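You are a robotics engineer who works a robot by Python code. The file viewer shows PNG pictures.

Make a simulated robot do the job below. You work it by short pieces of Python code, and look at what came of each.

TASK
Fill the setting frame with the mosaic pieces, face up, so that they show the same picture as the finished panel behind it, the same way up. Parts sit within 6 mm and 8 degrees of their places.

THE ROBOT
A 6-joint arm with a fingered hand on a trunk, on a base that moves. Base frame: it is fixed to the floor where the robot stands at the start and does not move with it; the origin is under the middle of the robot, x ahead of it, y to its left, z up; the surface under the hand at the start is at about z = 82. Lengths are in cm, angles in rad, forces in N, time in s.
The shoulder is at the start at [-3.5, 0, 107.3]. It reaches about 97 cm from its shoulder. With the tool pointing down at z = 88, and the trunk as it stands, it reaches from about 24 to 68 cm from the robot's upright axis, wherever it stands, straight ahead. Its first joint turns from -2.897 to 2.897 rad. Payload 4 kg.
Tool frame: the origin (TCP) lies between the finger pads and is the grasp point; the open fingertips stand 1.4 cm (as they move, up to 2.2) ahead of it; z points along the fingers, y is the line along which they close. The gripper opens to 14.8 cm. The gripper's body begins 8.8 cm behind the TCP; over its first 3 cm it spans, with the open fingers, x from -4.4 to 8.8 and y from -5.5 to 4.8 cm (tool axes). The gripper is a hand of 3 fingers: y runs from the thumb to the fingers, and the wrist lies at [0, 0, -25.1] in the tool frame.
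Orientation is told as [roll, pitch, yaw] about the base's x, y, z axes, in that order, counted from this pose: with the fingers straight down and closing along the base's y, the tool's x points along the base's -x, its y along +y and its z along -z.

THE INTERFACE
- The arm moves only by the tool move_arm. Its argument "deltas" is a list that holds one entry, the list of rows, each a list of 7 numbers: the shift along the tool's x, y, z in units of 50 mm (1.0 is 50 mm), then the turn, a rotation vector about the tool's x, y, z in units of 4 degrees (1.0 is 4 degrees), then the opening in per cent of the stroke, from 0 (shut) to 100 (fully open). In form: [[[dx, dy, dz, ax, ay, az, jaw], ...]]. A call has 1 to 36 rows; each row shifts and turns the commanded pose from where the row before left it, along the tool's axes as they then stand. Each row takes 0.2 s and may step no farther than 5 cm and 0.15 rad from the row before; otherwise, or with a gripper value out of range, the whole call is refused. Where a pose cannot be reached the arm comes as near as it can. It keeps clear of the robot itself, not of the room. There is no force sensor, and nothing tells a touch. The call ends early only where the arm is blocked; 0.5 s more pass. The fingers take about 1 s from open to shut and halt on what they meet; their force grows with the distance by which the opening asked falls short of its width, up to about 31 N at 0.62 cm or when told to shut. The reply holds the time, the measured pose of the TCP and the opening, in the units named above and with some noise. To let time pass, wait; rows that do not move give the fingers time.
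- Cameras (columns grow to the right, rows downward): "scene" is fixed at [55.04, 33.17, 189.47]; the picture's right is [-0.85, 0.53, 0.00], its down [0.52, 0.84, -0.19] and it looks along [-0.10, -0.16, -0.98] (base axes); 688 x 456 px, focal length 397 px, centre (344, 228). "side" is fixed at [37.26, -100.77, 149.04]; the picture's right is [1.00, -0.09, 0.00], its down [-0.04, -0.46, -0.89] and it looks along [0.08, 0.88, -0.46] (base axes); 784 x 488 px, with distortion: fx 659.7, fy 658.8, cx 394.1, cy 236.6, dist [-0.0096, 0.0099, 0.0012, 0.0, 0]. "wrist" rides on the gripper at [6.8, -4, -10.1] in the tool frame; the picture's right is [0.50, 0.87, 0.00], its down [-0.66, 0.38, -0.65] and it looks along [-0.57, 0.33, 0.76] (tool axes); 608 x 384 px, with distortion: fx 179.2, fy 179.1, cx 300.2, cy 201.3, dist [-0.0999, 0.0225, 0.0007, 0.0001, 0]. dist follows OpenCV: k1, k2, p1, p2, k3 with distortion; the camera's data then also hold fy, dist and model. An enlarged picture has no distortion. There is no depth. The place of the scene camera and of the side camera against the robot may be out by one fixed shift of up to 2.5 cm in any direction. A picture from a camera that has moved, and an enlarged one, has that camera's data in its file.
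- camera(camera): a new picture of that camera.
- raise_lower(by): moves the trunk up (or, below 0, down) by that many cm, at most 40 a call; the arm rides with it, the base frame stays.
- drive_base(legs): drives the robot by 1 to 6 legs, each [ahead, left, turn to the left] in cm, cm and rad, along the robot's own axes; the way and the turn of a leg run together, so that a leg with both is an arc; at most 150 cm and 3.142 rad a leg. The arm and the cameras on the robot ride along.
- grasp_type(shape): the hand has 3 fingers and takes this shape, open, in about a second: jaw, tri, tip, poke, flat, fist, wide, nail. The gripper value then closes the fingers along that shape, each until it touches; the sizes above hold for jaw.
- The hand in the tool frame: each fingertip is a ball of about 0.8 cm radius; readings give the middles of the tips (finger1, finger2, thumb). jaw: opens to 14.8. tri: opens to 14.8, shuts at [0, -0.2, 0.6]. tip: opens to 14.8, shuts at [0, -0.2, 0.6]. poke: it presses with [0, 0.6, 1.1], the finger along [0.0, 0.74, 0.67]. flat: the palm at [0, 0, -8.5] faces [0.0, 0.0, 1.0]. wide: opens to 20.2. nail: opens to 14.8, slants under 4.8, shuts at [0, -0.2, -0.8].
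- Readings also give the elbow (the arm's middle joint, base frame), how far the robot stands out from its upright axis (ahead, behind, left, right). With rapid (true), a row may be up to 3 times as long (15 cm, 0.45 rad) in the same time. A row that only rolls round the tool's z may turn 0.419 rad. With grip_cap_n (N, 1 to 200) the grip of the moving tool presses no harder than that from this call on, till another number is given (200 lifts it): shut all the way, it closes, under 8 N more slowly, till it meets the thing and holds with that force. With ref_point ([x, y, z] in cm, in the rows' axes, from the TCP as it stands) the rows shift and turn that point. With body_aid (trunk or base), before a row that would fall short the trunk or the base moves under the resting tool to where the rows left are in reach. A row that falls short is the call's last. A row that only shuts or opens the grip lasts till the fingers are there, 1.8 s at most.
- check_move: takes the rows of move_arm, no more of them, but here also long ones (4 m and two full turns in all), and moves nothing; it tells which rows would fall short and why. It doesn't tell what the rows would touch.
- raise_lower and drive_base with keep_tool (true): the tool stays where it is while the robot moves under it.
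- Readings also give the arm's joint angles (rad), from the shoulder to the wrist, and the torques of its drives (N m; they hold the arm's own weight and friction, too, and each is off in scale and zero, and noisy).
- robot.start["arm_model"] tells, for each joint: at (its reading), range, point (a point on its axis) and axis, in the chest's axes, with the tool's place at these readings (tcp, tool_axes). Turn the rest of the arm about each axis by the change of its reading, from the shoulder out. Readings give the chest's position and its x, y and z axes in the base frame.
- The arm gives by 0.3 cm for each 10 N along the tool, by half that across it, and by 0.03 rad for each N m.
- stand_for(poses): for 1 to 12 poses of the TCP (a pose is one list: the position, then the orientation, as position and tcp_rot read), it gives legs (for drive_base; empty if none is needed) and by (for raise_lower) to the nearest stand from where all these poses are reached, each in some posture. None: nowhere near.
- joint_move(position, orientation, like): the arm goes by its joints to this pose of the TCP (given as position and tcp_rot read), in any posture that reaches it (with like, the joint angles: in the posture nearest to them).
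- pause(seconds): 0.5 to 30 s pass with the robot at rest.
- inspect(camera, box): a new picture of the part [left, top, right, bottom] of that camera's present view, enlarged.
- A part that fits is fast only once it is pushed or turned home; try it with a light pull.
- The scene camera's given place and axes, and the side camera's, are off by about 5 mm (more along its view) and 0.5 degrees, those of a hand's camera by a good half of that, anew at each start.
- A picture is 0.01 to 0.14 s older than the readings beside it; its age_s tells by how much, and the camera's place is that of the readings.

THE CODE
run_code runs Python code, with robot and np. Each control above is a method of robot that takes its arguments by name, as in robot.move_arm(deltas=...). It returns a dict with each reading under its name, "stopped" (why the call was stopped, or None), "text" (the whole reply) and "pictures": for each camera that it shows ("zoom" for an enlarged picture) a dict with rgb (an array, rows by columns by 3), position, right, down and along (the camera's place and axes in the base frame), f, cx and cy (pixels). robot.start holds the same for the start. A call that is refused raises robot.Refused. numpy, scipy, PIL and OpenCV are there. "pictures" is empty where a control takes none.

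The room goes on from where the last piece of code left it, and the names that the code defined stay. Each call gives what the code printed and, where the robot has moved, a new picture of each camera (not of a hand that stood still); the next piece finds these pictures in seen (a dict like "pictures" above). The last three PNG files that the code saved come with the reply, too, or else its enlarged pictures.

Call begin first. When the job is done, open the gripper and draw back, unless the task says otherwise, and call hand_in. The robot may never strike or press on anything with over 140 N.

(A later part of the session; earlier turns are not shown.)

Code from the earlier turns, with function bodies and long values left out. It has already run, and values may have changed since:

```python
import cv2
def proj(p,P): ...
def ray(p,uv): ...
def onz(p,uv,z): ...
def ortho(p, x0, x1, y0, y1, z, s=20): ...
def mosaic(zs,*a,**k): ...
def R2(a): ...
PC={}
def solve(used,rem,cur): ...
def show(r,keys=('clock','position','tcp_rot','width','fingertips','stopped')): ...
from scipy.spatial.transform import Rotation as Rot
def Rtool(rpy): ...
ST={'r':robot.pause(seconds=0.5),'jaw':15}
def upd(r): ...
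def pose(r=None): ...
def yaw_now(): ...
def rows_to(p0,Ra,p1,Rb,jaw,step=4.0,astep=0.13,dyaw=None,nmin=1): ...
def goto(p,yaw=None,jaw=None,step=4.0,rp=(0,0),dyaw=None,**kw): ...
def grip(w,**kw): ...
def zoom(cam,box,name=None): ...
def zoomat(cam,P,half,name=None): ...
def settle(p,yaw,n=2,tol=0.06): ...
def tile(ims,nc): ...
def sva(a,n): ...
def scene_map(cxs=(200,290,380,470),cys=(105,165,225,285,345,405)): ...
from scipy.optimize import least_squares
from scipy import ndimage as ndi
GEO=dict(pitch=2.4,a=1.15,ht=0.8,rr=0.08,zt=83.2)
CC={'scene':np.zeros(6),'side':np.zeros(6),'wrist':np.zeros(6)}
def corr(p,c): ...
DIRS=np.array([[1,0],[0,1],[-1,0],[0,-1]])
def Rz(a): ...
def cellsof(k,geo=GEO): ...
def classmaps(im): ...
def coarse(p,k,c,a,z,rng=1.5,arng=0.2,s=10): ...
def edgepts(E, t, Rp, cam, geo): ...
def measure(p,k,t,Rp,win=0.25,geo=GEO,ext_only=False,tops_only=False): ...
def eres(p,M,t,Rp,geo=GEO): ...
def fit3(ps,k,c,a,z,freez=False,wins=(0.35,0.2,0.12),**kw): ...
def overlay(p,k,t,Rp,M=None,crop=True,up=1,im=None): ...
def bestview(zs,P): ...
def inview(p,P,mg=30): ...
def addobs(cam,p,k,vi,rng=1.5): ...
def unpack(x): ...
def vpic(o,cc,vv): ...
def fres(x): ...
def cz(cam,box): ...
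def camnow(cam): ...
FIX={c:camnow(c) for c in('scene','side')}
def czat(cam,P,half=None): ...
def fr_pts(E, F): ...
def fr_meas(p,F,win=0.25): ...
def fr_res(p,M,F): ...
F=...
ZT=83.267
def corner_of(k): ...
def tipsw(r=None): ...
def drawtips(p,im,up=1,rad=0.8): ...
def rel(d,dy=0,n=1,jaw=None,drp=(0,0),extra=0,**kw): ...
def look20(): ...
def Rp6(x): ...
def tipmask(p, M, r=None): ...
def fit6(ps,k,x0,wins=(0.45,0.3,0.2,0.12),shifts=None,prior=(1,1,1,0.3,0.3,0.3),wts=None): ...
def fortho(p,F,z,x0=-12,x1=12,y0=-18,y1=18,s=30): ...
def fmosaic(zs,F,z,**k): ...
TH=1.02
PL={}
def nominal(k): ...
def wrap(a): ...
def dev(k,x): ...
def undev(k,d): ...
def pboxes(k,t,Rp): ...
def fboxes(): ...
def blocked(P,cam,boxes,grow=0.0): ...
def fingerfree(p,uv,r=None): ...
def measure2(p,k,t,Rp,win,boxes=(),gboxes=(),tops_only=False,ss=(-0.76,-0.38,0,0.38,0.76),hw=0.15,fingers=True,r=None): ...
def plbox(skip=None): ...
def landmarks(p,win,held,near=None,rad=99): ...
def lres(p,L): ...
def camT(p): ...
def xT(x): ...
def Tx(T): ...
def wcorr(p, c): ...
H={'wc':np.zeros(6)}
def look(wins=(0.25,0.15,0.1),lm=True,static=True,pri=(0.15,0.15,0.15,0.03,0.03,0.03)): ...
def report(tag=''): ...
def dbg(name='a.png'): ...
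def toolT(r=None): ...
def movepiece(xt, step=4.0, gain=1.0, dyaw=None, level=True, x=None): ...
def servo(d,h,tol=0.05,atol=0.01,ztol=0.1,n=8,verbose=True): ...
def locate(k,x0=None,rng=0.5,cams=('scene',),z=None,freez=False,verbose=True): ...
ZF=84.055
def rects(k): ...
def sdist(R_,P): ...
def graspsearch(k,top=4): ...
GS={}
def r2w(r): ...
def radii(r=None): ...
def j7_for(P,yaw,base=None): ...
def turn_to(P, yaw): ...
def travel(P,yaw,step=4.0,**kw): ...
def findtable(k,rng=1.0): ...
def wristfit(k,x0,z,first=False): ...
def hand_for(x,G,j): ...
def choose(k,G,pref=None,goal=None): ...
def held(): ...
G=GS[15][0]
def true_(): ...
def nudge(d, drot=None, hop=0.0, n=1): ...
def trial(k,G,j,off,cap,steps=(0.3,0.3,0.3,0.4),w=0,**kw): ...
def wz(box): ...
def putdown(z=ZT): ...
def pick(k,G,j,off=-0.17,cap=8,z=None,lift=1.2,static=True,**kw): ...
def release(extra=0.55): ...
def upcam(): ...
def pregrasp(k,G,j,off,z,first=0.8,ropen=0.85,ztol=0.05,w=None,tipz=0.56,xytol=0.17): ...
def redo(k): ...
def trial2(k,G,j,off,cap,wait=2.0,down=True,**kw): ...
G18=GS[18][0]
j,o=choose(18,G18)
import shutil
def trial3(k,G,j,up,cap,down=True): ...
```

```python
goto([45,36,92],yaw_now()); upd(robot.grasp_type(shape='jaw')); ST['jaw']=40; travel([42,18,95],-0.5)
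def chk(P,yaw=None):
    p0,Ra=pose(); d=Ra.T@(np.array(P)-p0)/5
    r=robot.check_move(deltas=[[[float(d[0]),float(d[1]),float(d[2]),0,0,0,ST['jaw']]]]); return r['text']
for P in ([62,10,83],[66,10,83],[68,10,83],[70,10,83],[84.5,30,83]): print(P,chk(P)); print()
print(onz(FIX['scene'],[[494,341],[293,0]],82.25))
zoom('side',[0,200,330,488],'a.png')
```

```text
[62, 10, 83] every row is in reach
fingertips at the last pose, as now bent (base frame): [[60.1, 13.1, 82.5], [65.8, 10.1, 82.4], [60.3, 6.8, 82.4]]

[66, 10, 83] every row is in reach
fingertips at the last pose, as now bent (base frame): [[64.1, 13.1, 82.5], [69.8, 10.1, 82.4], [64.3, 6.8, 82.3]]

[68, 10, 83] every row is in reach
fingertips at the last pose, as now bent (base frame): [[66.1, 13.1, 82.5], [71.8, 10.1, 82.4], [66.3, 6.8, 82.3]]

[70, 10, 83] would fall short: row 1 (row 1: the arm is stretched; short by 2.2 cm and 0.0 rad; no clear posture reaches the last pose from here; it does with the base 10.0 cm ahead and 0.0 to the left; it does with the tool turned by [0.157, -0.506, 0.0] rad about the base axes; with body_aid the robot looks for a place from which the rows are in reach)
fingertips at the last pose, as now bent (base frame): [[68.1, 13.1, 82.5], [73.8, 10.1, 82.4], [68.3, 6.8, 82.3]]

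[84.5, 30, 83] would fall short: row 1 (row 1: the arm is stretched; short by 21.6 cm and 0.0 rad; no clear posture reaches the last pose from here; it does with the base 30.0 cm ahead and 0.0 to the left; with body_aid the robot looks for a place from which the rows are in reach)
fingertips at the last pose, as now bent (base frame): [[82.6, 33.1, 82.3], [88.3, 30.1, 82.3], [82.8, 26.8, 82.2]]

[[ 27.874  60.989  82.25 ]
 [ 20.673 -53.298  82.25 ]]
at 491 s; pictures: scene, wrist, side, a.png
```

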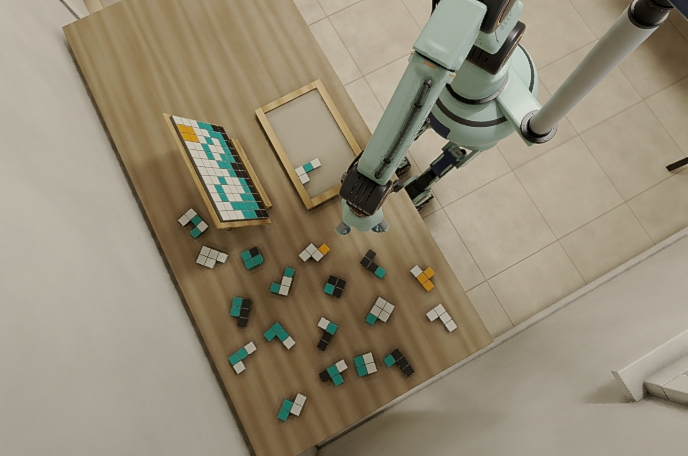

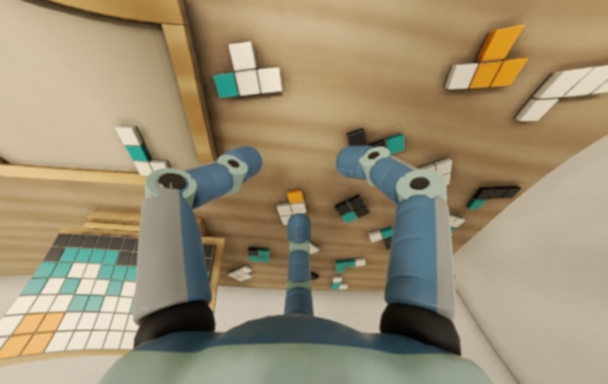

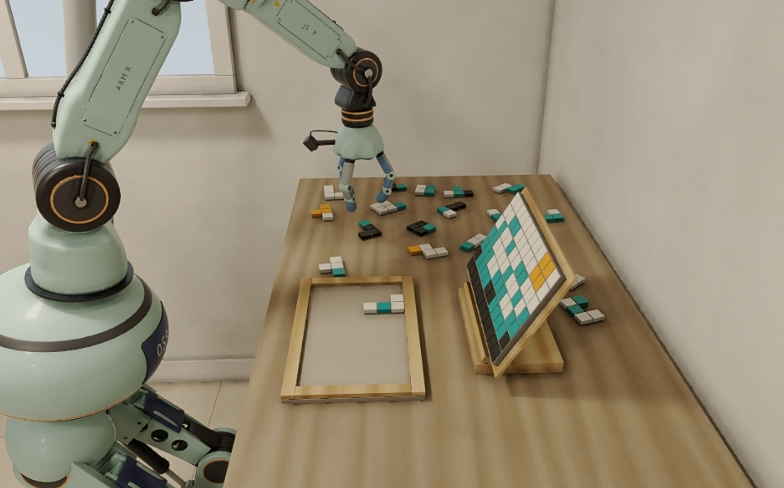

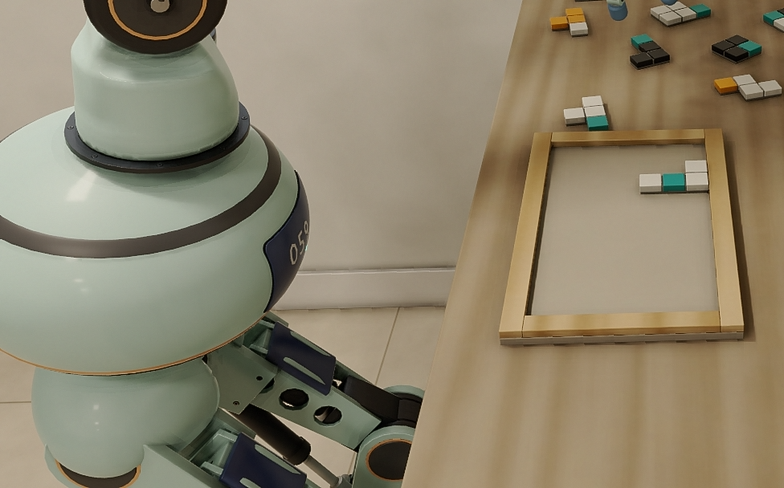

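```python
from scipy.optimize import linprog
FLOOR=ZF-TH
def obst(P,skip=None,grow=0.0):
    P=np.atleast_2d(P)[:,:2]; q=(P-F[:2])@R2(F[2]); h=np.zeros(len(P))
    h[(np.abs(q[:,0])>8.45-grow)|(np.abs(q[:,1])>14.45-grow)]=F[5]-FLOOR
    for j,x in PL.items():
        if j==skip: continue
        h[sdist(rects(j),(P-x[:2])@R2(x[2]))[0].min(-1)<=grow+1e-6]=TH
    return h
def corners(k):
    R_=rects(k); return np.unique(np.concatenate([R_[:,:2]+R_[:,2:]*s for s in((1,1),(1,-1),(-1,1),(-1,-1))]).round(3),axis=0)
def finger_pts(opening=0.5):
    # points on the fingers' undersides, in the held piece's frame
    Tp=H['TC']@H['T']; out=[]
    prof=[(0.2,0,.8),(0.9,0,.6),(1.6,0,0.0),(0.3,.7,.5),(0.3,-.7,.5)] if ST['r']['shape']!='nail' else [(0.2,0,.8),(1.0,0,.7),(1.8,0,.35),(2.5,0,0),(0.4,.7,.5),(0.4,-.7,.5)]
    for t in np.array(ST['r']['fingertips']):
        u=np.array([t[0],t[1],0]); u/=np.linalg.norm(u); v=np.array([-u[1],u[0],0])
        for o in (0,opening):
            out+=[t+(a+o)*u+b*v+[0,0,c] for a,b,c in prof]
    return (np.array(out)-Tp[:3,3])@Tp[:3,:3]
def plan(k,d,tmax=0.10,mg=0.05):
    xt=undev(k,d); fp=finger_pts(); Q=fp[:,:2]@R2(xt[2]).T; ho=obst(Q+xt[:2],grow=0.1); C=corners(k)@R2(xt[2]).T
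    # h + gx*x + gy*y ; h = height of the piece's underside over the floor at its middle
    A=np.concatenate([np.column_stack([np.ones(len(Q)),Q]),np.column_stack([np.ones(len(C)),C])]); b=np.concatenate([ho+mg-(fp[:,2]+TH),np.full(len(C),0.06)])
    A5=np.column_stack([A[:,0],A[:,1],-A[:,1],A[:,2],-A[:,2]]); an=np.linspace(0,2*np.pi,16,endpoint=False)
    Bt=np.column_stack([0*an,np.cos(an),-np.cos(an),np.sin(an),-np.sin(an)])
    s=linprog([1,.25,.25,.25,.25],A_ub=np.concatenate([-A5,Bt]),b_ub=np.concatenate([-b,np.full(16,tmax)]),bounds=[(0,None)]*5).x
    g=np.array([s[1]-s[2],s[3]-s[4]]); hc=s[0]+C@g
    print('plan h %.2f'%s[0],'slope',g,'corners %.2f..%.2f'%(hc.min(),hc.max()))
    return s[0],np.array([g[1],-g[0]]),hc
def target6(k,d,h,tl):
    xt=undev(k,d); x=np.array([xt[0],xt[1],ZF+h,tl[0],tl[1],xt[2]]); x[:2]+=0.5*TH*Rp6(x)[:2,2]; return x
def err6(xt):
    e=H['x']-xt; e[5]=wrap(e[5]); return e
def fdev(e): return np.array([*(R2(F[2]).T@e[:2]),e[2],e[5]])
def step6(xt,hop=0.0,rtol=0.012,ytol=0.008,n=None,extra_d=(0,0,0)):
    # aim the held piece at xt, using the running mean H['b'] of where the commanded pose puts it
    e=H['b']-xt; e[5]=wrap(e[5]); x=H['x']; er=err6(xt); dr=None; d=-e[:3]
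    if np.abs(er[3:5]).max()>rtol or abs(er[5])>ytol:
        Rd=Rp6(xt)@Rp6(x).T; dr=Rot.from_matrix(Rd).as_rotvec(); lever=x[:3]-pose()[0]; d=d-(Rd@lever-lever)
    n=n or 1+int(np.linalg.norm(d)/0.5)+(int(np.linalg.norm(dr)/0.06) if dr is not None else 0)
    d2=nudge(d,dr,hop,n); H['b']=xt.copy(); H['b'][:3]+=d2-d
    look(); H['n']=H.get('n',1)+1
    moved=np.linalg.norm(H['slip'][:3])>0.12 or np.abs(H['slip'][3:]).max()>0.03
    H['b'][:3]+=(H['x'][:3]-H['b'][:3])/min(H['n'],5)
    H['moved']=moved; return err6(xt)
def rep(tag,xt):
    e=err6(xt); print(tag,'err',fdev(e).round(3),'tilt',e[3:5].round(3),'slip',H['slip'].round(2),'r',radii().round(2),H['q'])
def carry(k,d=(0,0,0),zc=87.5,step=2.0):
    xt=undev(k,d); G,j=H['G']; P,yw=hand_for(xt,G,j); dy=wrap(xt[2]-H['x'][5]); dd=turn_to(P,yaw_now()+dy)
    movepiece([*H['x'][:2],zc,H['x'][5]],level=False,step=1.0)
    movepiece([xt[0],xt[1],zc,xt[2]],step=step,dyaw=dd,level=False)
    movepiece([xt[0],xt[1],ZF+2.0,xt[2]],step=1.0,level=False)
    look(wins=(0.4,0.3,0.2,0.12)); look(); H['b']=H['x'].copy(); H['n']=1; report('over'); print(' up',upcam(),'joints',ST['r']['joint angles'])
def pickj(k,G,j,off=-0.22,cap=8,z=None,lift=1.2,static=False,**kw):
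    z=ZT if z is None else z
    if ST['r']['shape']!='jaw': upd(robot.grasp_type(shape='jaw'))
    if pregrasp(k,G,j,off,z,ztol=0.07,**kw) is None: return False
    return closelift(cap,lift,static,0.1)
def closelift(cap,lift,static,upmax):
    grip(0,grip_cap_n=cap); upd(robot.pause(seconds=2))
    look(wins=(0.4,0.25,0.15,0.1),lm=False,static=False,pri=(0.3,0.3,0.05,0.01,0.01,0.1)); r0=radii()
    rel([0,0,lift],n=4,extra=2); look(wins=(0.3,0.2,0.1),lm=False,static=static,pri=(0.2,0.2,0.2,0.05,0.05,0.05))
    up=upcam(); print('held',H['x'],'up',up,'r',radii(),'slip',H['slip'],H['q'])
    return np.abs(radii()-r0).max()<0.3 and up.max()<upmax and np.abs(H['x'][3:5]).max()<0.06
findtable(15); j,o=choose(15,G); print(j,o)
if pickj(15,G,j):
    carry(15); plan(15,np.array([-0.15,-0.05,0])); dbg()
```

```text
2 [(0, np.float64(-3.03), np.float64(1.16), np.float64(2.15), np.float64(-2.66)), (1, np.float64(-0.94), np.float64(-3.03), np.float64(0.06), np.float64(1.53)), (2, np.float64(1.15), np.float64(-0.93), np.float64(-2.04), np.float64(-0.56))]
wrist: poor match 0.49788362
at 495 s; pictures: scene, wrist, side, 1250_zoom.png, 1254_zoom.png
```

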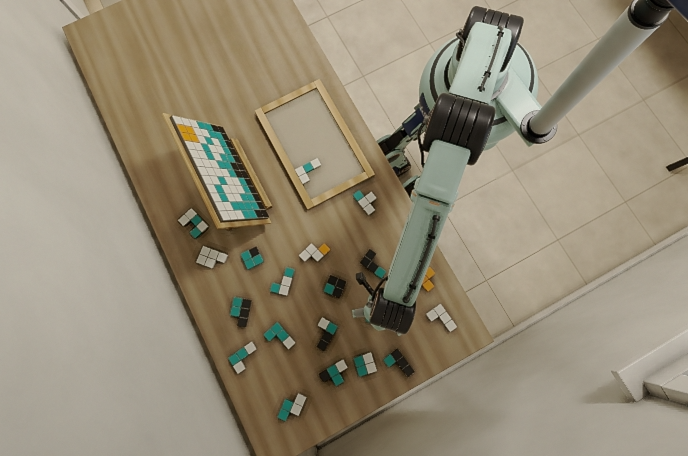

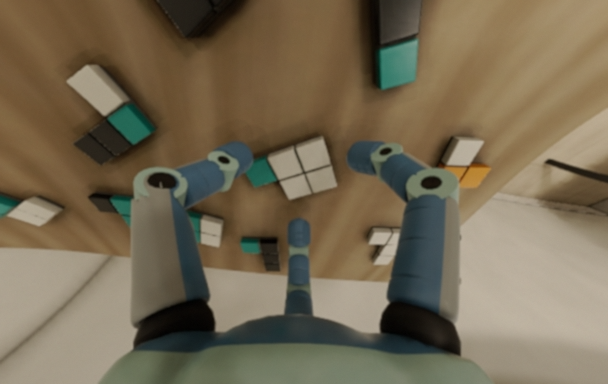

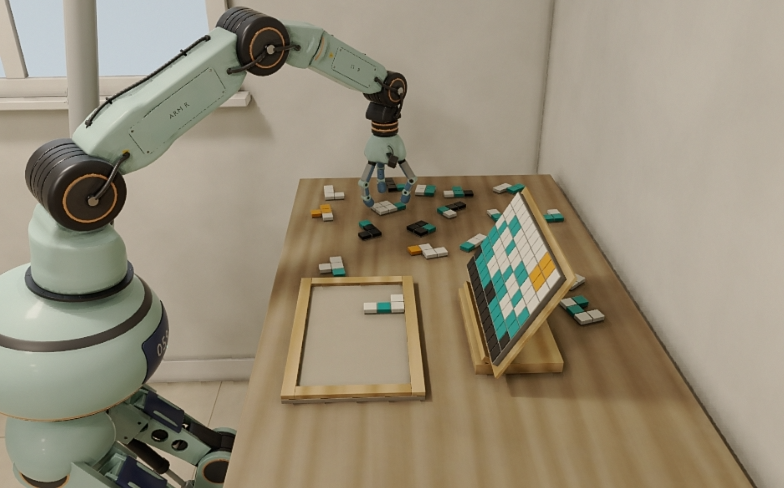

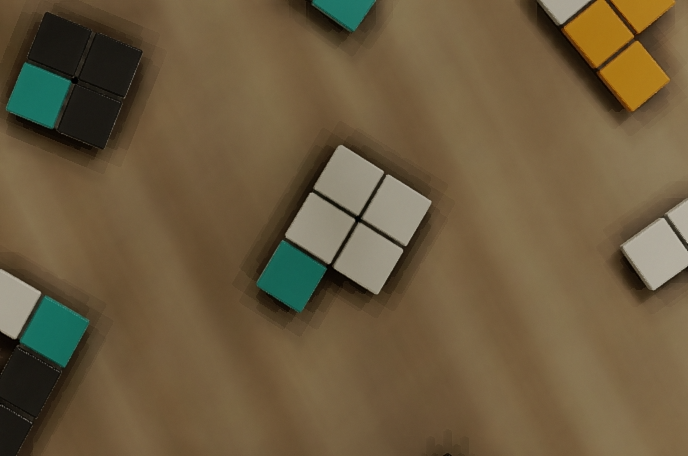

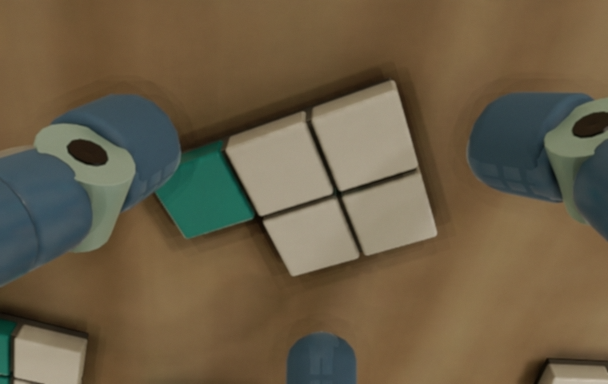

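```python
import inspect as _i
WS={'s':0.185}
def classmaps(im):
    f=im.astype('float32'); R,G_,B=f[...,0],f[...,1],f[...,2]; mx=f.max(-1)+1e-3; mn=f.min(-1); s=(mx-mn)/mx
    sg=lambda x:1/(1+np.exp(-np.clip(x,-30,30)))
    W=sg((WS['s']-s)/0.015)*sg((mx-95)/8)*sg((R-G_+3)/2)
    T=sg(((G_-R)/mx-0.22)/0.04)*sg(((G_-B)/mx+0.04)/0.02)
    K=sg((76-mx)/6)*sg((0.44-s)/0.04)*sg((R-B+8)/3)
    O=sg((s-0.70)/0.03)*sg((R-G_-12)/4)*sg((mx-100)/8)
    return dict(W=W,T=T,K=K,O=O)
_coarse=coarse
def coarse(p,*a,**k):
    WS['s']=0.25 if p.get('cam')=='wrist' else 0.185
    return _coarse(p,*a,**k)
def measure2(p,k,t,Rp,win,boxes=(),gboxes=(),tops_only=False,ss=(-0.76,-0.38,0,0.38,0.76),hw=0.15,fingers=True,r=None):
    g=PC[k]['g']; gs={tuple(x) for x in g}; gc=g-g.mean(0); cl=Rp.T@(p['position']-t); E=[];cols=[]
    for x,xc,col in zip(g,gc,PC[k]['col']):
        for d in DIRS:
            v=cl-np.append(xc*2.4+d*GEO['a'],0); th=np.arctan2(v[:2]@d,v[2]); ext=tuple(x+d) not in gs
            if th>0.0 and (not ext or tops_only): continue
            for s in ss: E.append([*xc,*d,s,float(th>0.0)]); cols.append(col)
    if not E: return np.zeros((0,12))
    E=np.array(E)
    if 'f32' not in p: p['f32']=np.asarray(p['rgb']).astype('float32')
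    im=p['f32']; h,w=im.shape[:2]; E1=E.copy(); E1[:,4]+=hw
    P=edgepts(E,t,Rp,p['position'],GEO); dep=(P-p['position'])@p['along']
    if dep.min()<2: return np.zeros((0,12))
    uv=proj(p,P); tv=proj(p,edgepts(E1,t,Rp,p['position'],GEO))-uv
    ok=(uv[:,0]>5)&(uv[:,0]<w-5)&(uv[:,1]>5)&(uv[:,1]<h-5)
    if not ok.any(): return np.zeros((0,12))
    N3=np.column_stack([E[:,2:4],np.zeros(len(E))])@Rp.T
    nv=np.stack([-tv[:,1],tv[:,0]],1); nv/=np.linalg.norm(nv,axis=1)[:,None]
    o=proj(p,P+0.1*N3)-uv; nv*=np.sign((o*nv).sum(1))[:,None]
    Pq=P-np.outer(E[:,5],[0,0,0.12])
    ok&=~blocked(Pq,p['position'],list(boxes)+pboxes(k,t,Rp))
    if len(gboxes): ok&=~blocked(P,p['position'],gboxes,0.25)
    if fingers: ok&=fingerfree(p,uv,r)
    sc=p['f']/dep; res=[]; ws=0.29 if p.get('cam')=='wrist' else 0.24
    for i in np.nonzero(ok)[0]:
        W_=max(win*sc[i],2.0); ds=np.arange(-W_-0.08*sc[i]-2,W_+2.01,0.5)
        pts=uv[i]+ds[:,None,None]*nv[i]+np.linspace(-1,1,7)[None,:,None]*tv[i]-0.5
        if pts.min()<1 or pts[...,0].max()>w-2 or pts[...,1].max()>h-2: continue
        pr=cv2.remap(im,pts[...,0].astype('float32'),pts[...,1].astype('float32'),cv2.INTER_LINEAR).mean(1)
        ins=pr[:4].mean(0); c=cols[i]; mx=ins.max()+1e-3; sat=(mx-ins.min())/mx
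        if c=='W': good=sat<ws and mx>80 and ins[0]>ins[1]-1
        elif c=='T': good=(ins[1]-ins[0])/mx>0.17 and ins[1]>ins[2]-3
        elif c=='O': good=sat>0.55 and ins[0]>ins[1]+12
        else: good=mx<95 and sat<0.47 and ins[0]>ins[2]-6
        if not good: continue
        gr=ndi.gaussian_filter1d(pr,1.6,axis=0,order=1)*2
        if c=='W': e=-gr[:,2]*0.7-gr[:,1]*0.3
        elif c=='T': e=-(gr[:,1]*0.5+gr[:,2]*0.5-gr[:,0]*1.15)
        elif c=='O': e=-(gr[:,0]-gr[:,2])
        else: e=gr[:,0]*1.0-gr[:,2]*0.4
        e=np.where(np.abs(ds)<=W_,e,-9); j=int(np.argmax(e))
        if e[j]<(2.0 if c=='K' else 3) or e[j-1]==-9 or e[j+1]==-9: continue
        out=pr[min(j+6,len(pr)-1)]
        if out[2]>out[0]+12 and out[2]>out[1]+3: continue
        dj=0.5*(e[j-1]-e[j+1])/(e[j-1]-2*e[j]+e[j+1]-1e-9)
        res.append([*E[i],*(uv[i]+(ds[j]+dj*0.5)*nv[i]),*nv[i],sc[i],0.5 if c=='K' else 1.0])
    return np.array(res).reshape(-1,12)
if pickj(15,G,j):
    carry(15); plan(15,np.array([-0.15,-0.05,0])); dbg()
```

```text
pre 7 [48.678 39.3    0.455 83.295] err [-0.039  0.102  0.039] radii [4.466 4.413 4.4  ]
held [48.733 39.403 84.356 -0.004  0.02   0.492] up [-0.266 -0.229 -0.168] r [3.293 3.492 3.24 ] slip [ 0.014 -0.009  0.004  0.001  0.008 -0.001] [(53, 0.006)]
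over dev [ 0.135  0.104 -0.004] h 2.09 (2.03..2.15) tilt [-0.004  0.039] slip [-0.  0.  0.] c [ 0.07 -0.05  0.03] [(57, 0.008), (47, 0.014), (8, 0.012), (10, 0.008), (31, 0.011)]
 up [-0.29  -0.256 -0.101] joints [-0.056, 0.461, 0.0, 1.806, -0.063, 0.75, -0.497]
plan h 0.59 slope [0.078 0.063] corners 0.17..0.99
at 511 s; pictures: scene, wrist, side, a.png
```

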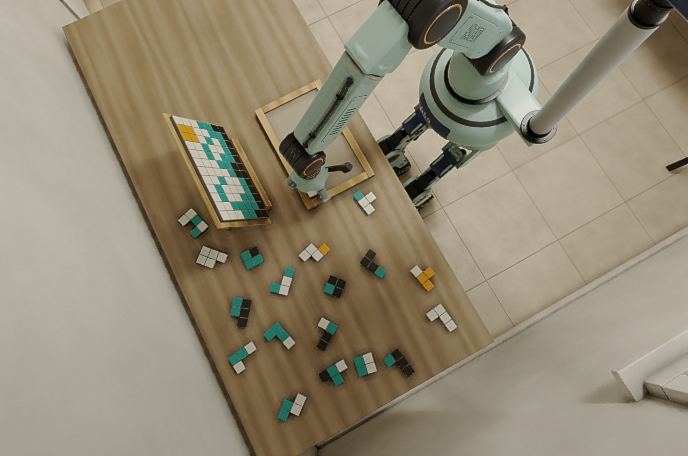

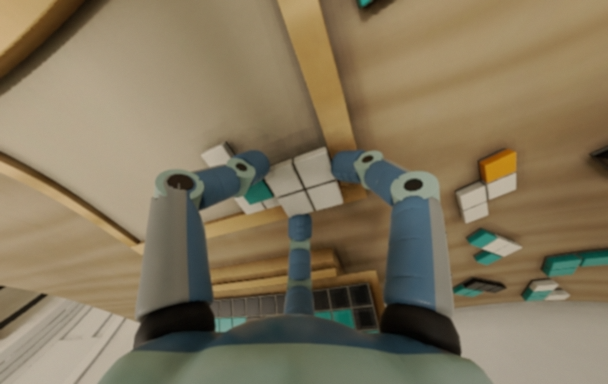

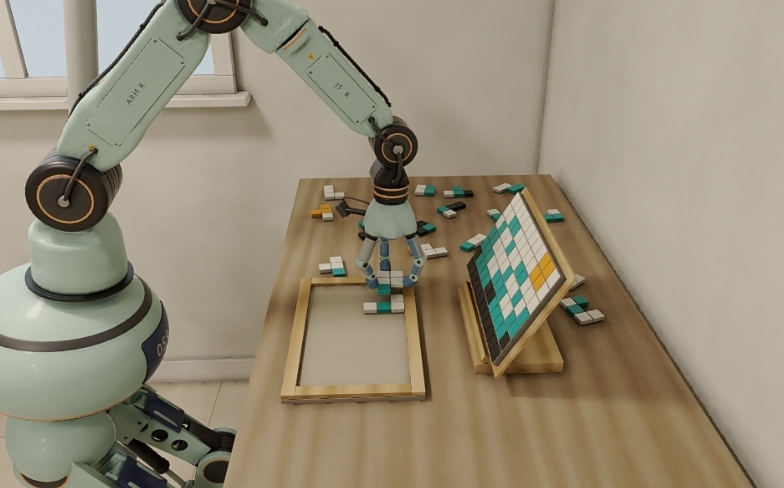

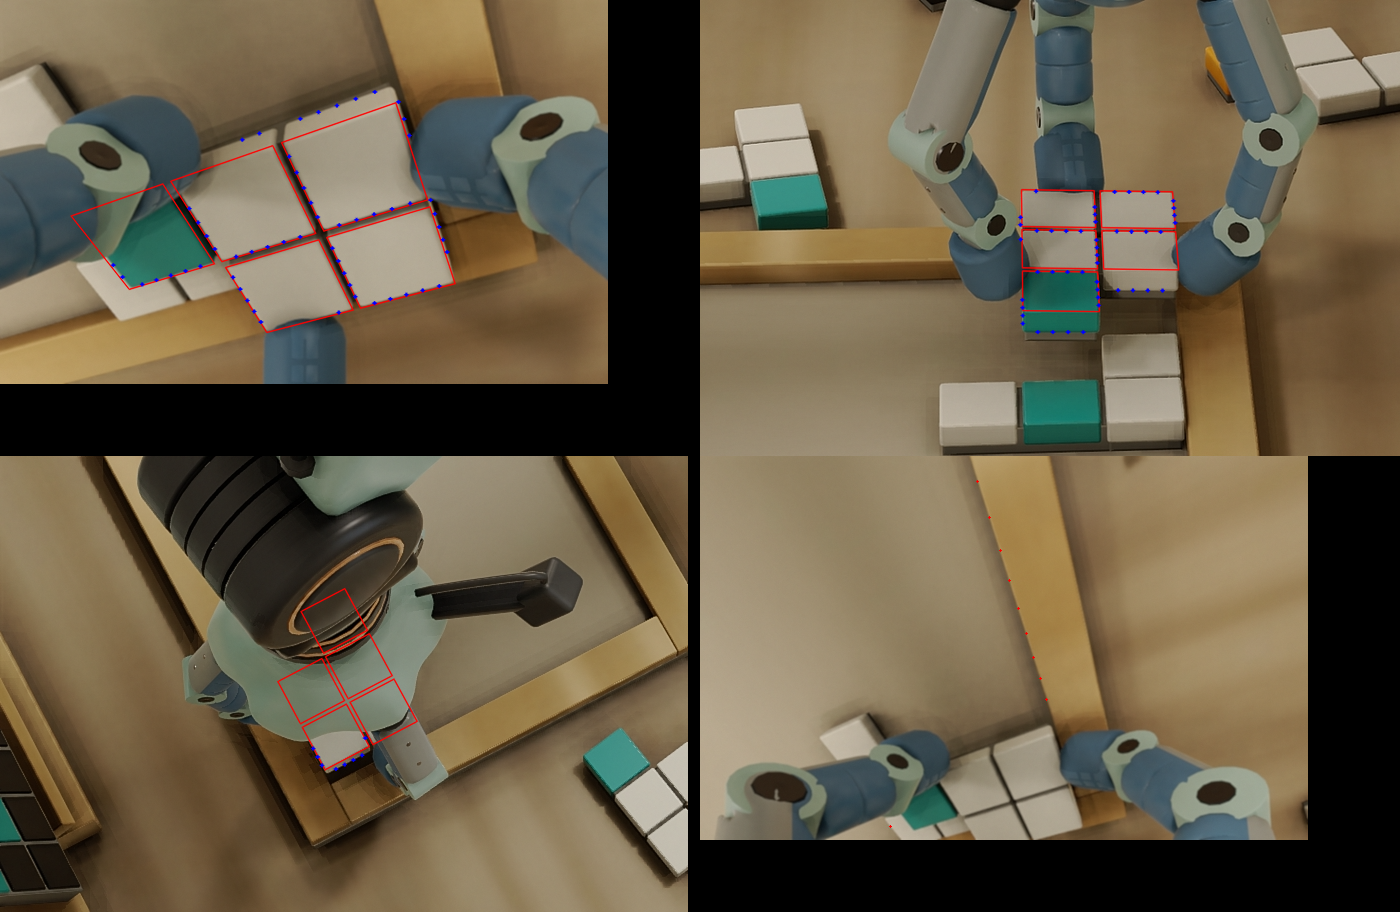

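```python
d=np.array([-0.17,-0.04,0]); h,tl,hc=plan(15,d)
xh=target6(15,d,h+(1.35-hc.min()),tl)
for i in range(3): step6(xh); rep('hover',xh)
xt=target6(15,d,h,tl)
step6(xt); rep('down',xt); dbg()
```

```text
plan h 0.59 slope [0.078 0.063] corners 0.17..0.99
hover err [-0.087 -0.018  0.017  0.005] tilt [-0.001 -0.008] slip [ 0.   -0.01 -0.01  0.   -0.   -0.  ] r [3.19 3.5  3.22] [(56, 0.006), (47, 0.006), (15, 0.017), (2, 0.036), (27, 0.013)]
hover err [-0.081 -0.016  0.075  0.005] tilt [-0.001 -0.008] slip [-0.  0.  0.  0.  0. -0.] r [3.19 3.5  3.22] [(56, 0.006), (47, 0.007), (16, 0.028), (2, 0.036), (27, 0.011)]
hover err [-0.086 -0.011  0.093  0.005] tilt [-0.001 -0.007] slip [ 0. -0. -0. -0. -0.  0.] r [3.19 3.5  3.22] [(56, 0.006), (47, 0.006), (16, 0.029), (2, 0.035), (27, 0.017)]
down err [-0.087 -0.114 -0.018  0.002] tilt [-0.001 -0.012] slip [ 0.01 -0.01 -0.01  0.   -0.   -0.  ] r [3.19 3.5  3.22] [(49, 0.007), (39, 0.008), (14, 0.012), (1, 0.039), (32, 0.02)]
at 514 s; pictures: scene, wrist, side, a.png
```

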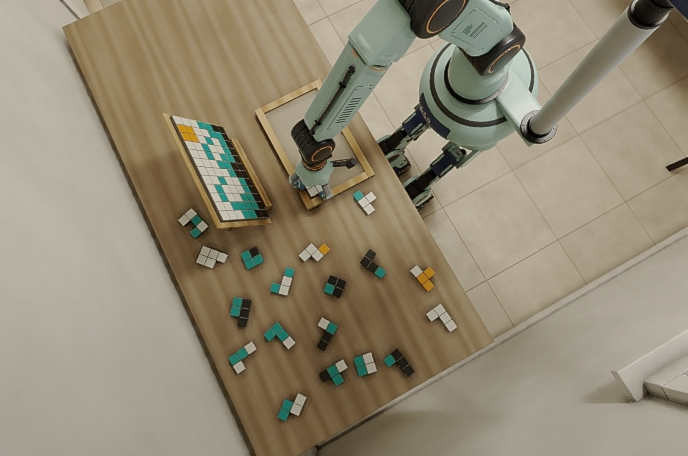

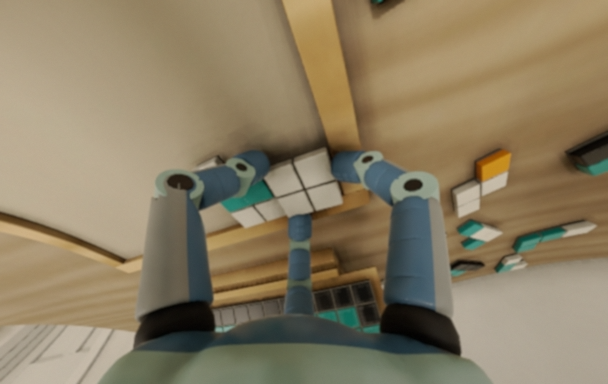

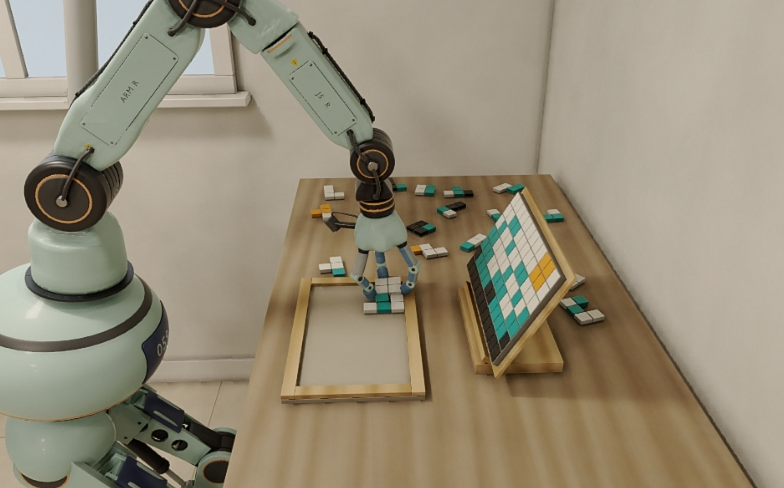

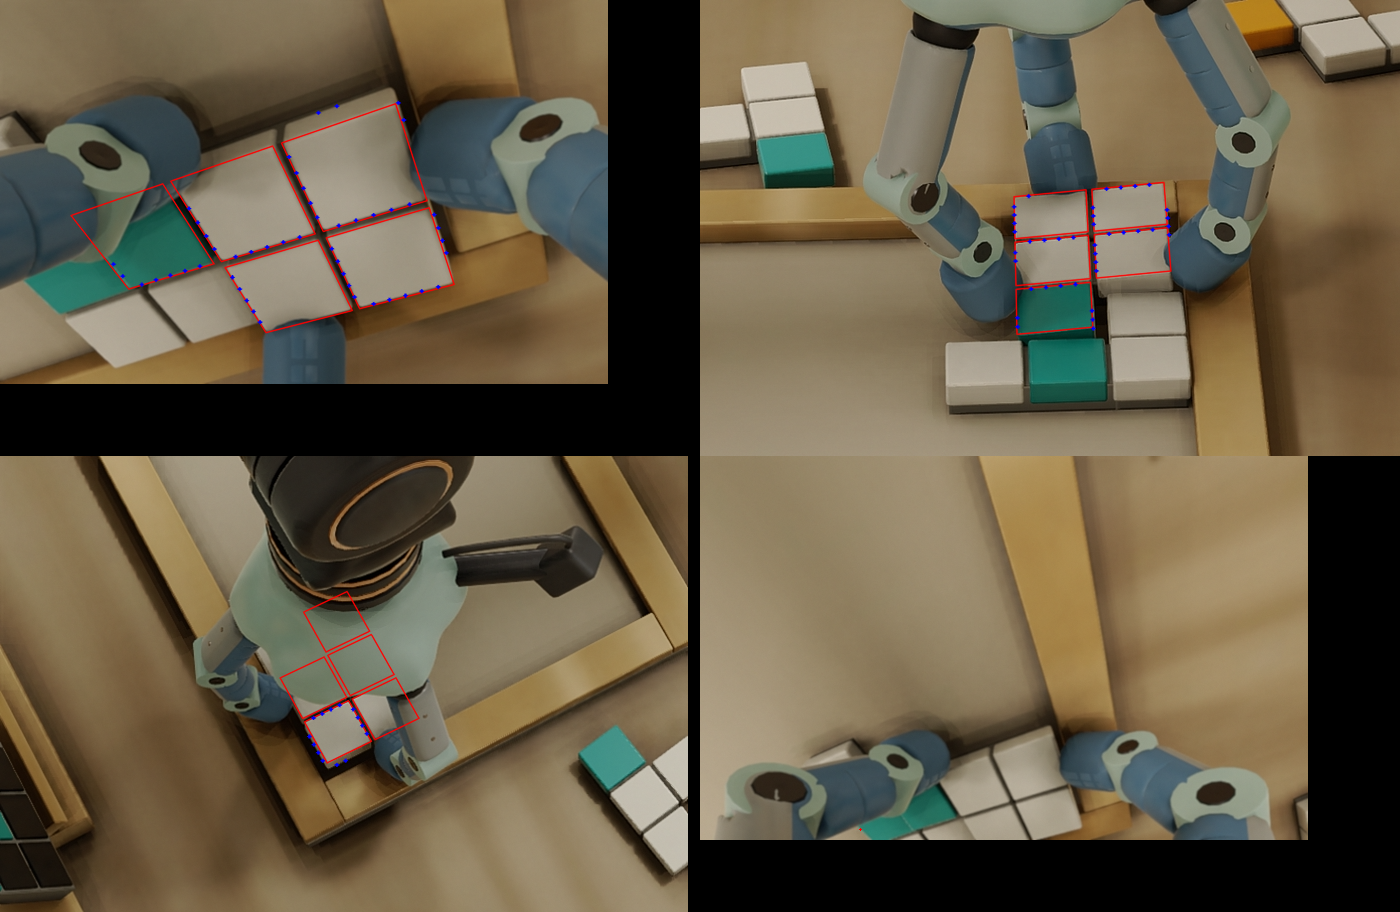

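```python
def seat(k,d,h,tl,lo,hi,ztol=0.15,n=12,atol=0.014):
    xt=target6(k,d,h,tl)
    for i in range(n):
        e=fdev(err6(xt)); dv=e[:2]+d[:2]
        if (dv>=lo).all() and (dv<=hi).all() and e[2]<ztol and abs(e[3])<atol: return True
        step6(xt,rtol=0.03,ytol=atol*0.8); rep('seat',xt)
        if H['moved']: print('moved in hand'); return False
    return False
def letgo(extra=0.6):
    H['xrel']=H['x'].copy(); r=radii().max()
    grip(r2w(r+extra+(0.25 if ST['r']['shape']!='nail' else 0.0)) if ST['r']['shape']!='nail' else min(H['w'],33)); upd(robot.pause(seconds=0.5)); rel([0,0,3.0],n=3)
def away():
    p=pose()[0]; goto([p[0],p[1],max(p[2],89)],yaw_now()); travel([36,26,93],np.clip(wrap(yaw_now()),-2.2,0.6))
def survey(ks=None,verbose=True):
    for k in (ks or list(PL)):
        old=PL[k].copy(); x=locate(k,old,0.4,verbose=False); PL[k]=x[:3].copy(); mv=np.linalg.norm(x[:2]-old[:2]); ps,Ms,_=H['loc']
        q=np.median(np.abs(eres(ps[0],Ms[0],x[[0,1,3]],Rz(x[2]))))*1.5
        if verbose: print(k,'dev',dev(k,PL[k]),'moved %.2f'%mv,len(Ms[0]),'%.3f'%q)
def flatcheck(k):
    x=PL[k]; ps=[czat(c,[*x[:2],ZF]) for c in('scene','side')]; x6=np.array([x[0],x[1],ZF,0,0,x[2]]); x0=x6.copy(); ob=plbox(k)+fboxes()
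    for win in (0.3,0.2,0.12):
        Ms=[measure2(p,k,x6[:3],Rp6(x6),win,ob,ss=(-0.66,-0.22,0.22,0.66),hw=0.2) for p in ps]
        x6=least_squares(lambda x:np.concatenate([eres(p,M,x[:3],Rp6(x)) for p,M in zip(ps,Ms)]+[0.015*(x-x0)/[1,1,1,.1,.1,.1]]),x6,loss='soft_l1',f_scale=0.015).x
    hc=x6[2]-ZF+np.column_stack([corners(k),np.zeros(len(corners(k)))])@Rp6(x6)[2]
    print(k,'flat? corners %.2f..%.2f'%(hc.min(),hc.max()),[len(M) for M in Ms],dev(k,x6)); H['fc']=x6
    return ps,hc
def board(name='a.png',extra=None):
    zs_=[corr(zoom('scene',[cx-57,cy-38,cx+57,cy+38]),CC['scene']) for cx,cy in((300,108),(312,145),(328,182))]
    im=fmosaic(zs_,F,ZF,x0=-10.5,x1=10.5,y0=-16.5,y1=16.5,s=24)
    sva(im if extra is None else tile([im,extra],2),name)
d=np.array([-0.02,-0.04,0]); ok=seat(15,d,h,tl,[-0.1,-0.17],[0.1,0.08]); print(ok)
if ok:
    letgo(); away(); PL[15]=H['xrel'][[0,1,5]]; survey(); ps,hc=flatcheck(15); board(extra=ps[1]['rgb'])
```

```text
seat err [-0.027 -0.034  0.021  0.014] tilt [-0.015 -0.013] slip [-0.02  0.01 -0.01 -0.01 -0.    0.01] r [3.33 3.5  3.22] [(55, 0.007), (41, 0.007), (15, 0.023), (2, 0.018), (31, 0.021)]
True
20 dev [ 0.039 -0.099  0.012] moved 0.03 44 0.009
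15 dev [-0.013 -0.123  0.025] moved 0.07 60 0.012
15 flat? corners -0.01..0.02 [52, 49] [-0.007 -0.128  0.025]
at 520 s; pictures: scene, wrist, side, a.png
```

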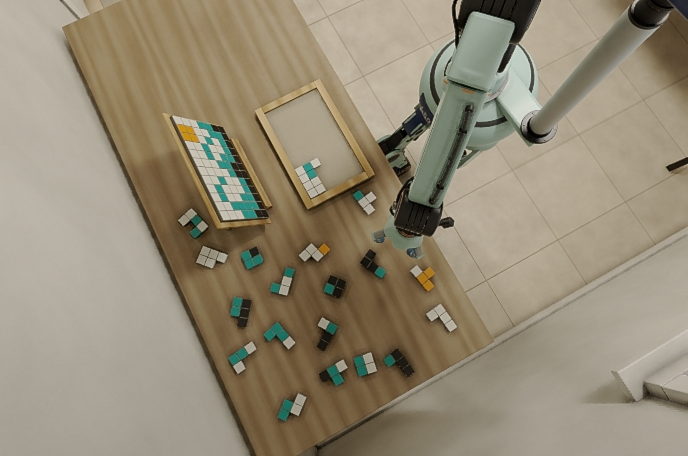

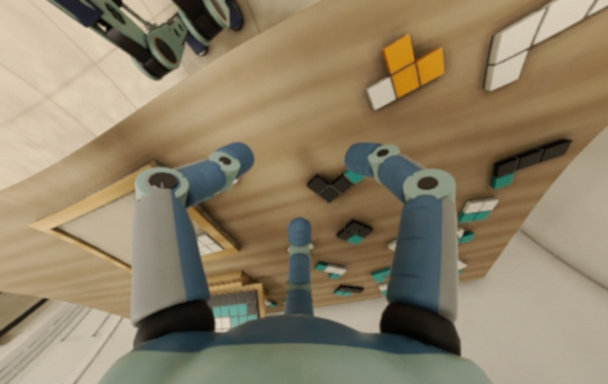

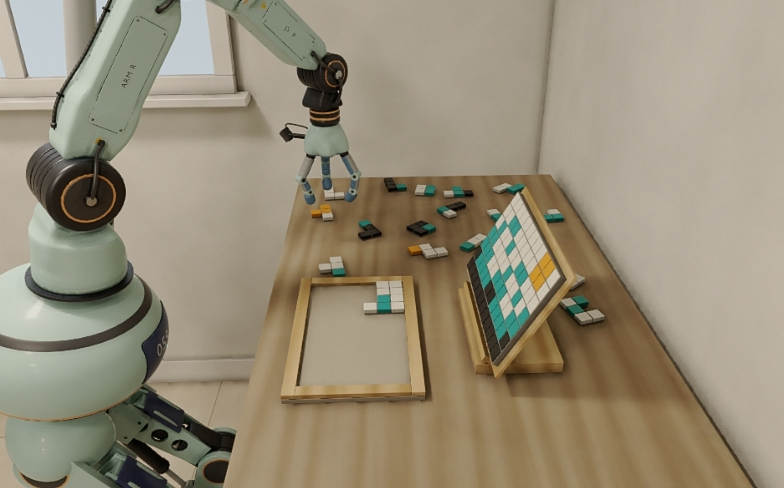

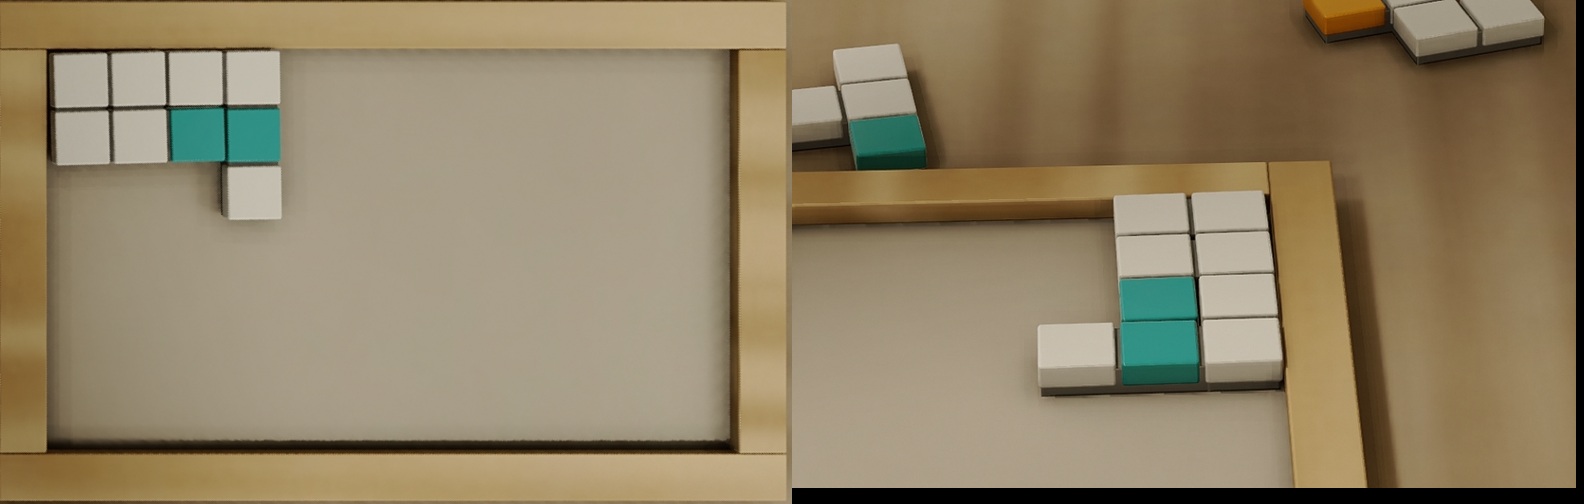

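```python
def cellxy(row,col,d=(0,0)): return F[:2]+R2(F[2])@np.array([(3-row)*2.4+d[0],(5.5-col)*2.4+d[1]])
def track(ks,wins=(0.2,0.12),wrist=True):
    # poses of set pieces while the hand is near: side, scene and wrist pictures together
    c0=np.mean([PL[k][:2] for k in ks],0); ps=[czat('side',[*c0,ZF]),czat('scene',[*c0,ZF])]; out={}
    for k in ks:
        x=PL[k].copy(); x0=x.copy(); ob=plbox(k)+fboxes()
        for win in wins:
            Ms=[measure2(p,k,np.array([*x[:2],ZF]),Rz(x[2]),win,ob,ss=(-0.66,-0.22,0.22,0.66),hw=0.2) for p in ps]
            x=least_squares(lambda x:np.concatenate([eres(p,M,np.array([*x[:2],ZF]),Rz(x[2])) for p,M in zip(ps,Ms)]+[0.015*(x-x0)/[.3,.3,.05]]),x,loss='soft_l1',f_scale=0.015).x
        PL[k]=x; out[k]=(dev(k,x).round(3),[len(M) for M in Ms])
    H['tp']=ps; return out
def fingerpose(B,u,tilt=0.22):
    # tool pose that puts one fingertip at B, its pad facing along u, the other two higher
    best=None
    for i,az in enumerate((np.radians(150),np.radians(30),np.radians(270))):
        yw=wrap(np.arctan2(-u[1],-u[0])-az); j7=j7_for(B,yw); c=abs(j7+0.8)
        if best is None or c<best[0]: best=(c,i,yw)
    _,i,yw=best; Rm=Rot.from_rotvec(np.cross([u[0],u[1],0],[0,0,1])*tilt).as_matrix()@Rtool([0,0,yw])
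    return i,yw,Rm
def gotoR(P,Rm,step=4.0,dyaw=None):
    p0,Ra=pose(); rows=rows_to(p0,Ra,np.array(P,float),Rm,ST['jaw'],step,dyaw=dyaw)
    for i in range(0,len(rows),36): r=upd(robot.move_arm(deltas=[rows[i:i+36]]))
    return r
def push(ks,C,uf,done,up=0.0,gap=0.45,maxin=0.7,inc=0.13,w=50):
    # C: point on the piece's side (base xy); uf: push direction in frame axes
    u=R2(F[2])@np.array(uf,float); u/=np.linalg.norm(u)
    if ST['r']['shape']!='jaw': upd(robot.grasp_type(shape='jaw'))
    grip(w,grip_cap_n=8); B=np.array([*(C-u*(0.62+gap)),ZF+up]); i,yw,Rm=fingerpose(B,u); t=np.array(ST['r']['fingertips'])[i]
    P=B-Rm@t; gotoR(P+[0,0,4.5],Rm,dyaw=turn_to(P,yw)); gotoR(P+[0,0,1.6],Rm,step=1.5)
    b=tipsw()[i]-(B+[0,0,1.6]); nudge(-b+[0,0,-0.3]); b=(tipsw()[i]-(B+[0,0,1.3]))/2; nudge(-b+[0,0,-1.3],n=3)
    s=0; print('tips',(tipsw()[:,2]-ZF).round(2),track(ks))
    while s<gap+maxin:
        d=0.3 if s==0 and gap>0.4 else inc; nudge([*(u*d),0]); s+=d; o=track(ks); print(' in %.2f'%(s-gap),'tip %.2f'%((tipsw()[i,:2]-C)@u),'r %.2f'%radii()[i],o)
        if done(): break
    nudge([*(-u*0.45),0]); rel([0,0,3.5],n=3)
push([20,15],cellxy(1,3,(0.3,-1.11-0.1)),(0,1),lambda:dev(20,PL[20])[1]>0.1)
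sva(H['tp'][0]['rgb'],'b.png'); away(); survey(); board()
```

```text
tips [ 1.33  1.33 -0.15] {20: (array([ 0.056, -0.089,  0.01 ]), [29, 24]), 15: (array([-0.013, -0.132,  0.026]), [26, 52])}
 in -0.15 tip -0.73 r 4.43 {20: (array([ 0.056, -0.089,  0.01 ]), [29, 23]), 15: (array([-0.013, -0.134,  0.026]), [27, 50])}
 in -0.02 tip -0.53 r 4.43 {20: (array([0.049, 0.021, 0.015]), [29, 22]), 15: (array([-0.011, -0.078,  0.018]), [28, 51])}
 in 0.11 tip -0.43 r 4.43 {20: (array([0.068, 0.165, 0.011]), [29, 22]), 15: (array([0.001, 0.068, 0.013]), [26, 50])}
20 dev [0.054 0.16  0.013] moved 0.01 44 0.008
15 dev [-0.01   0.059  0.011] moved 0.01 52 0.010
at 532 s; pictures: scene, wrist, side, b.png, a.png
```

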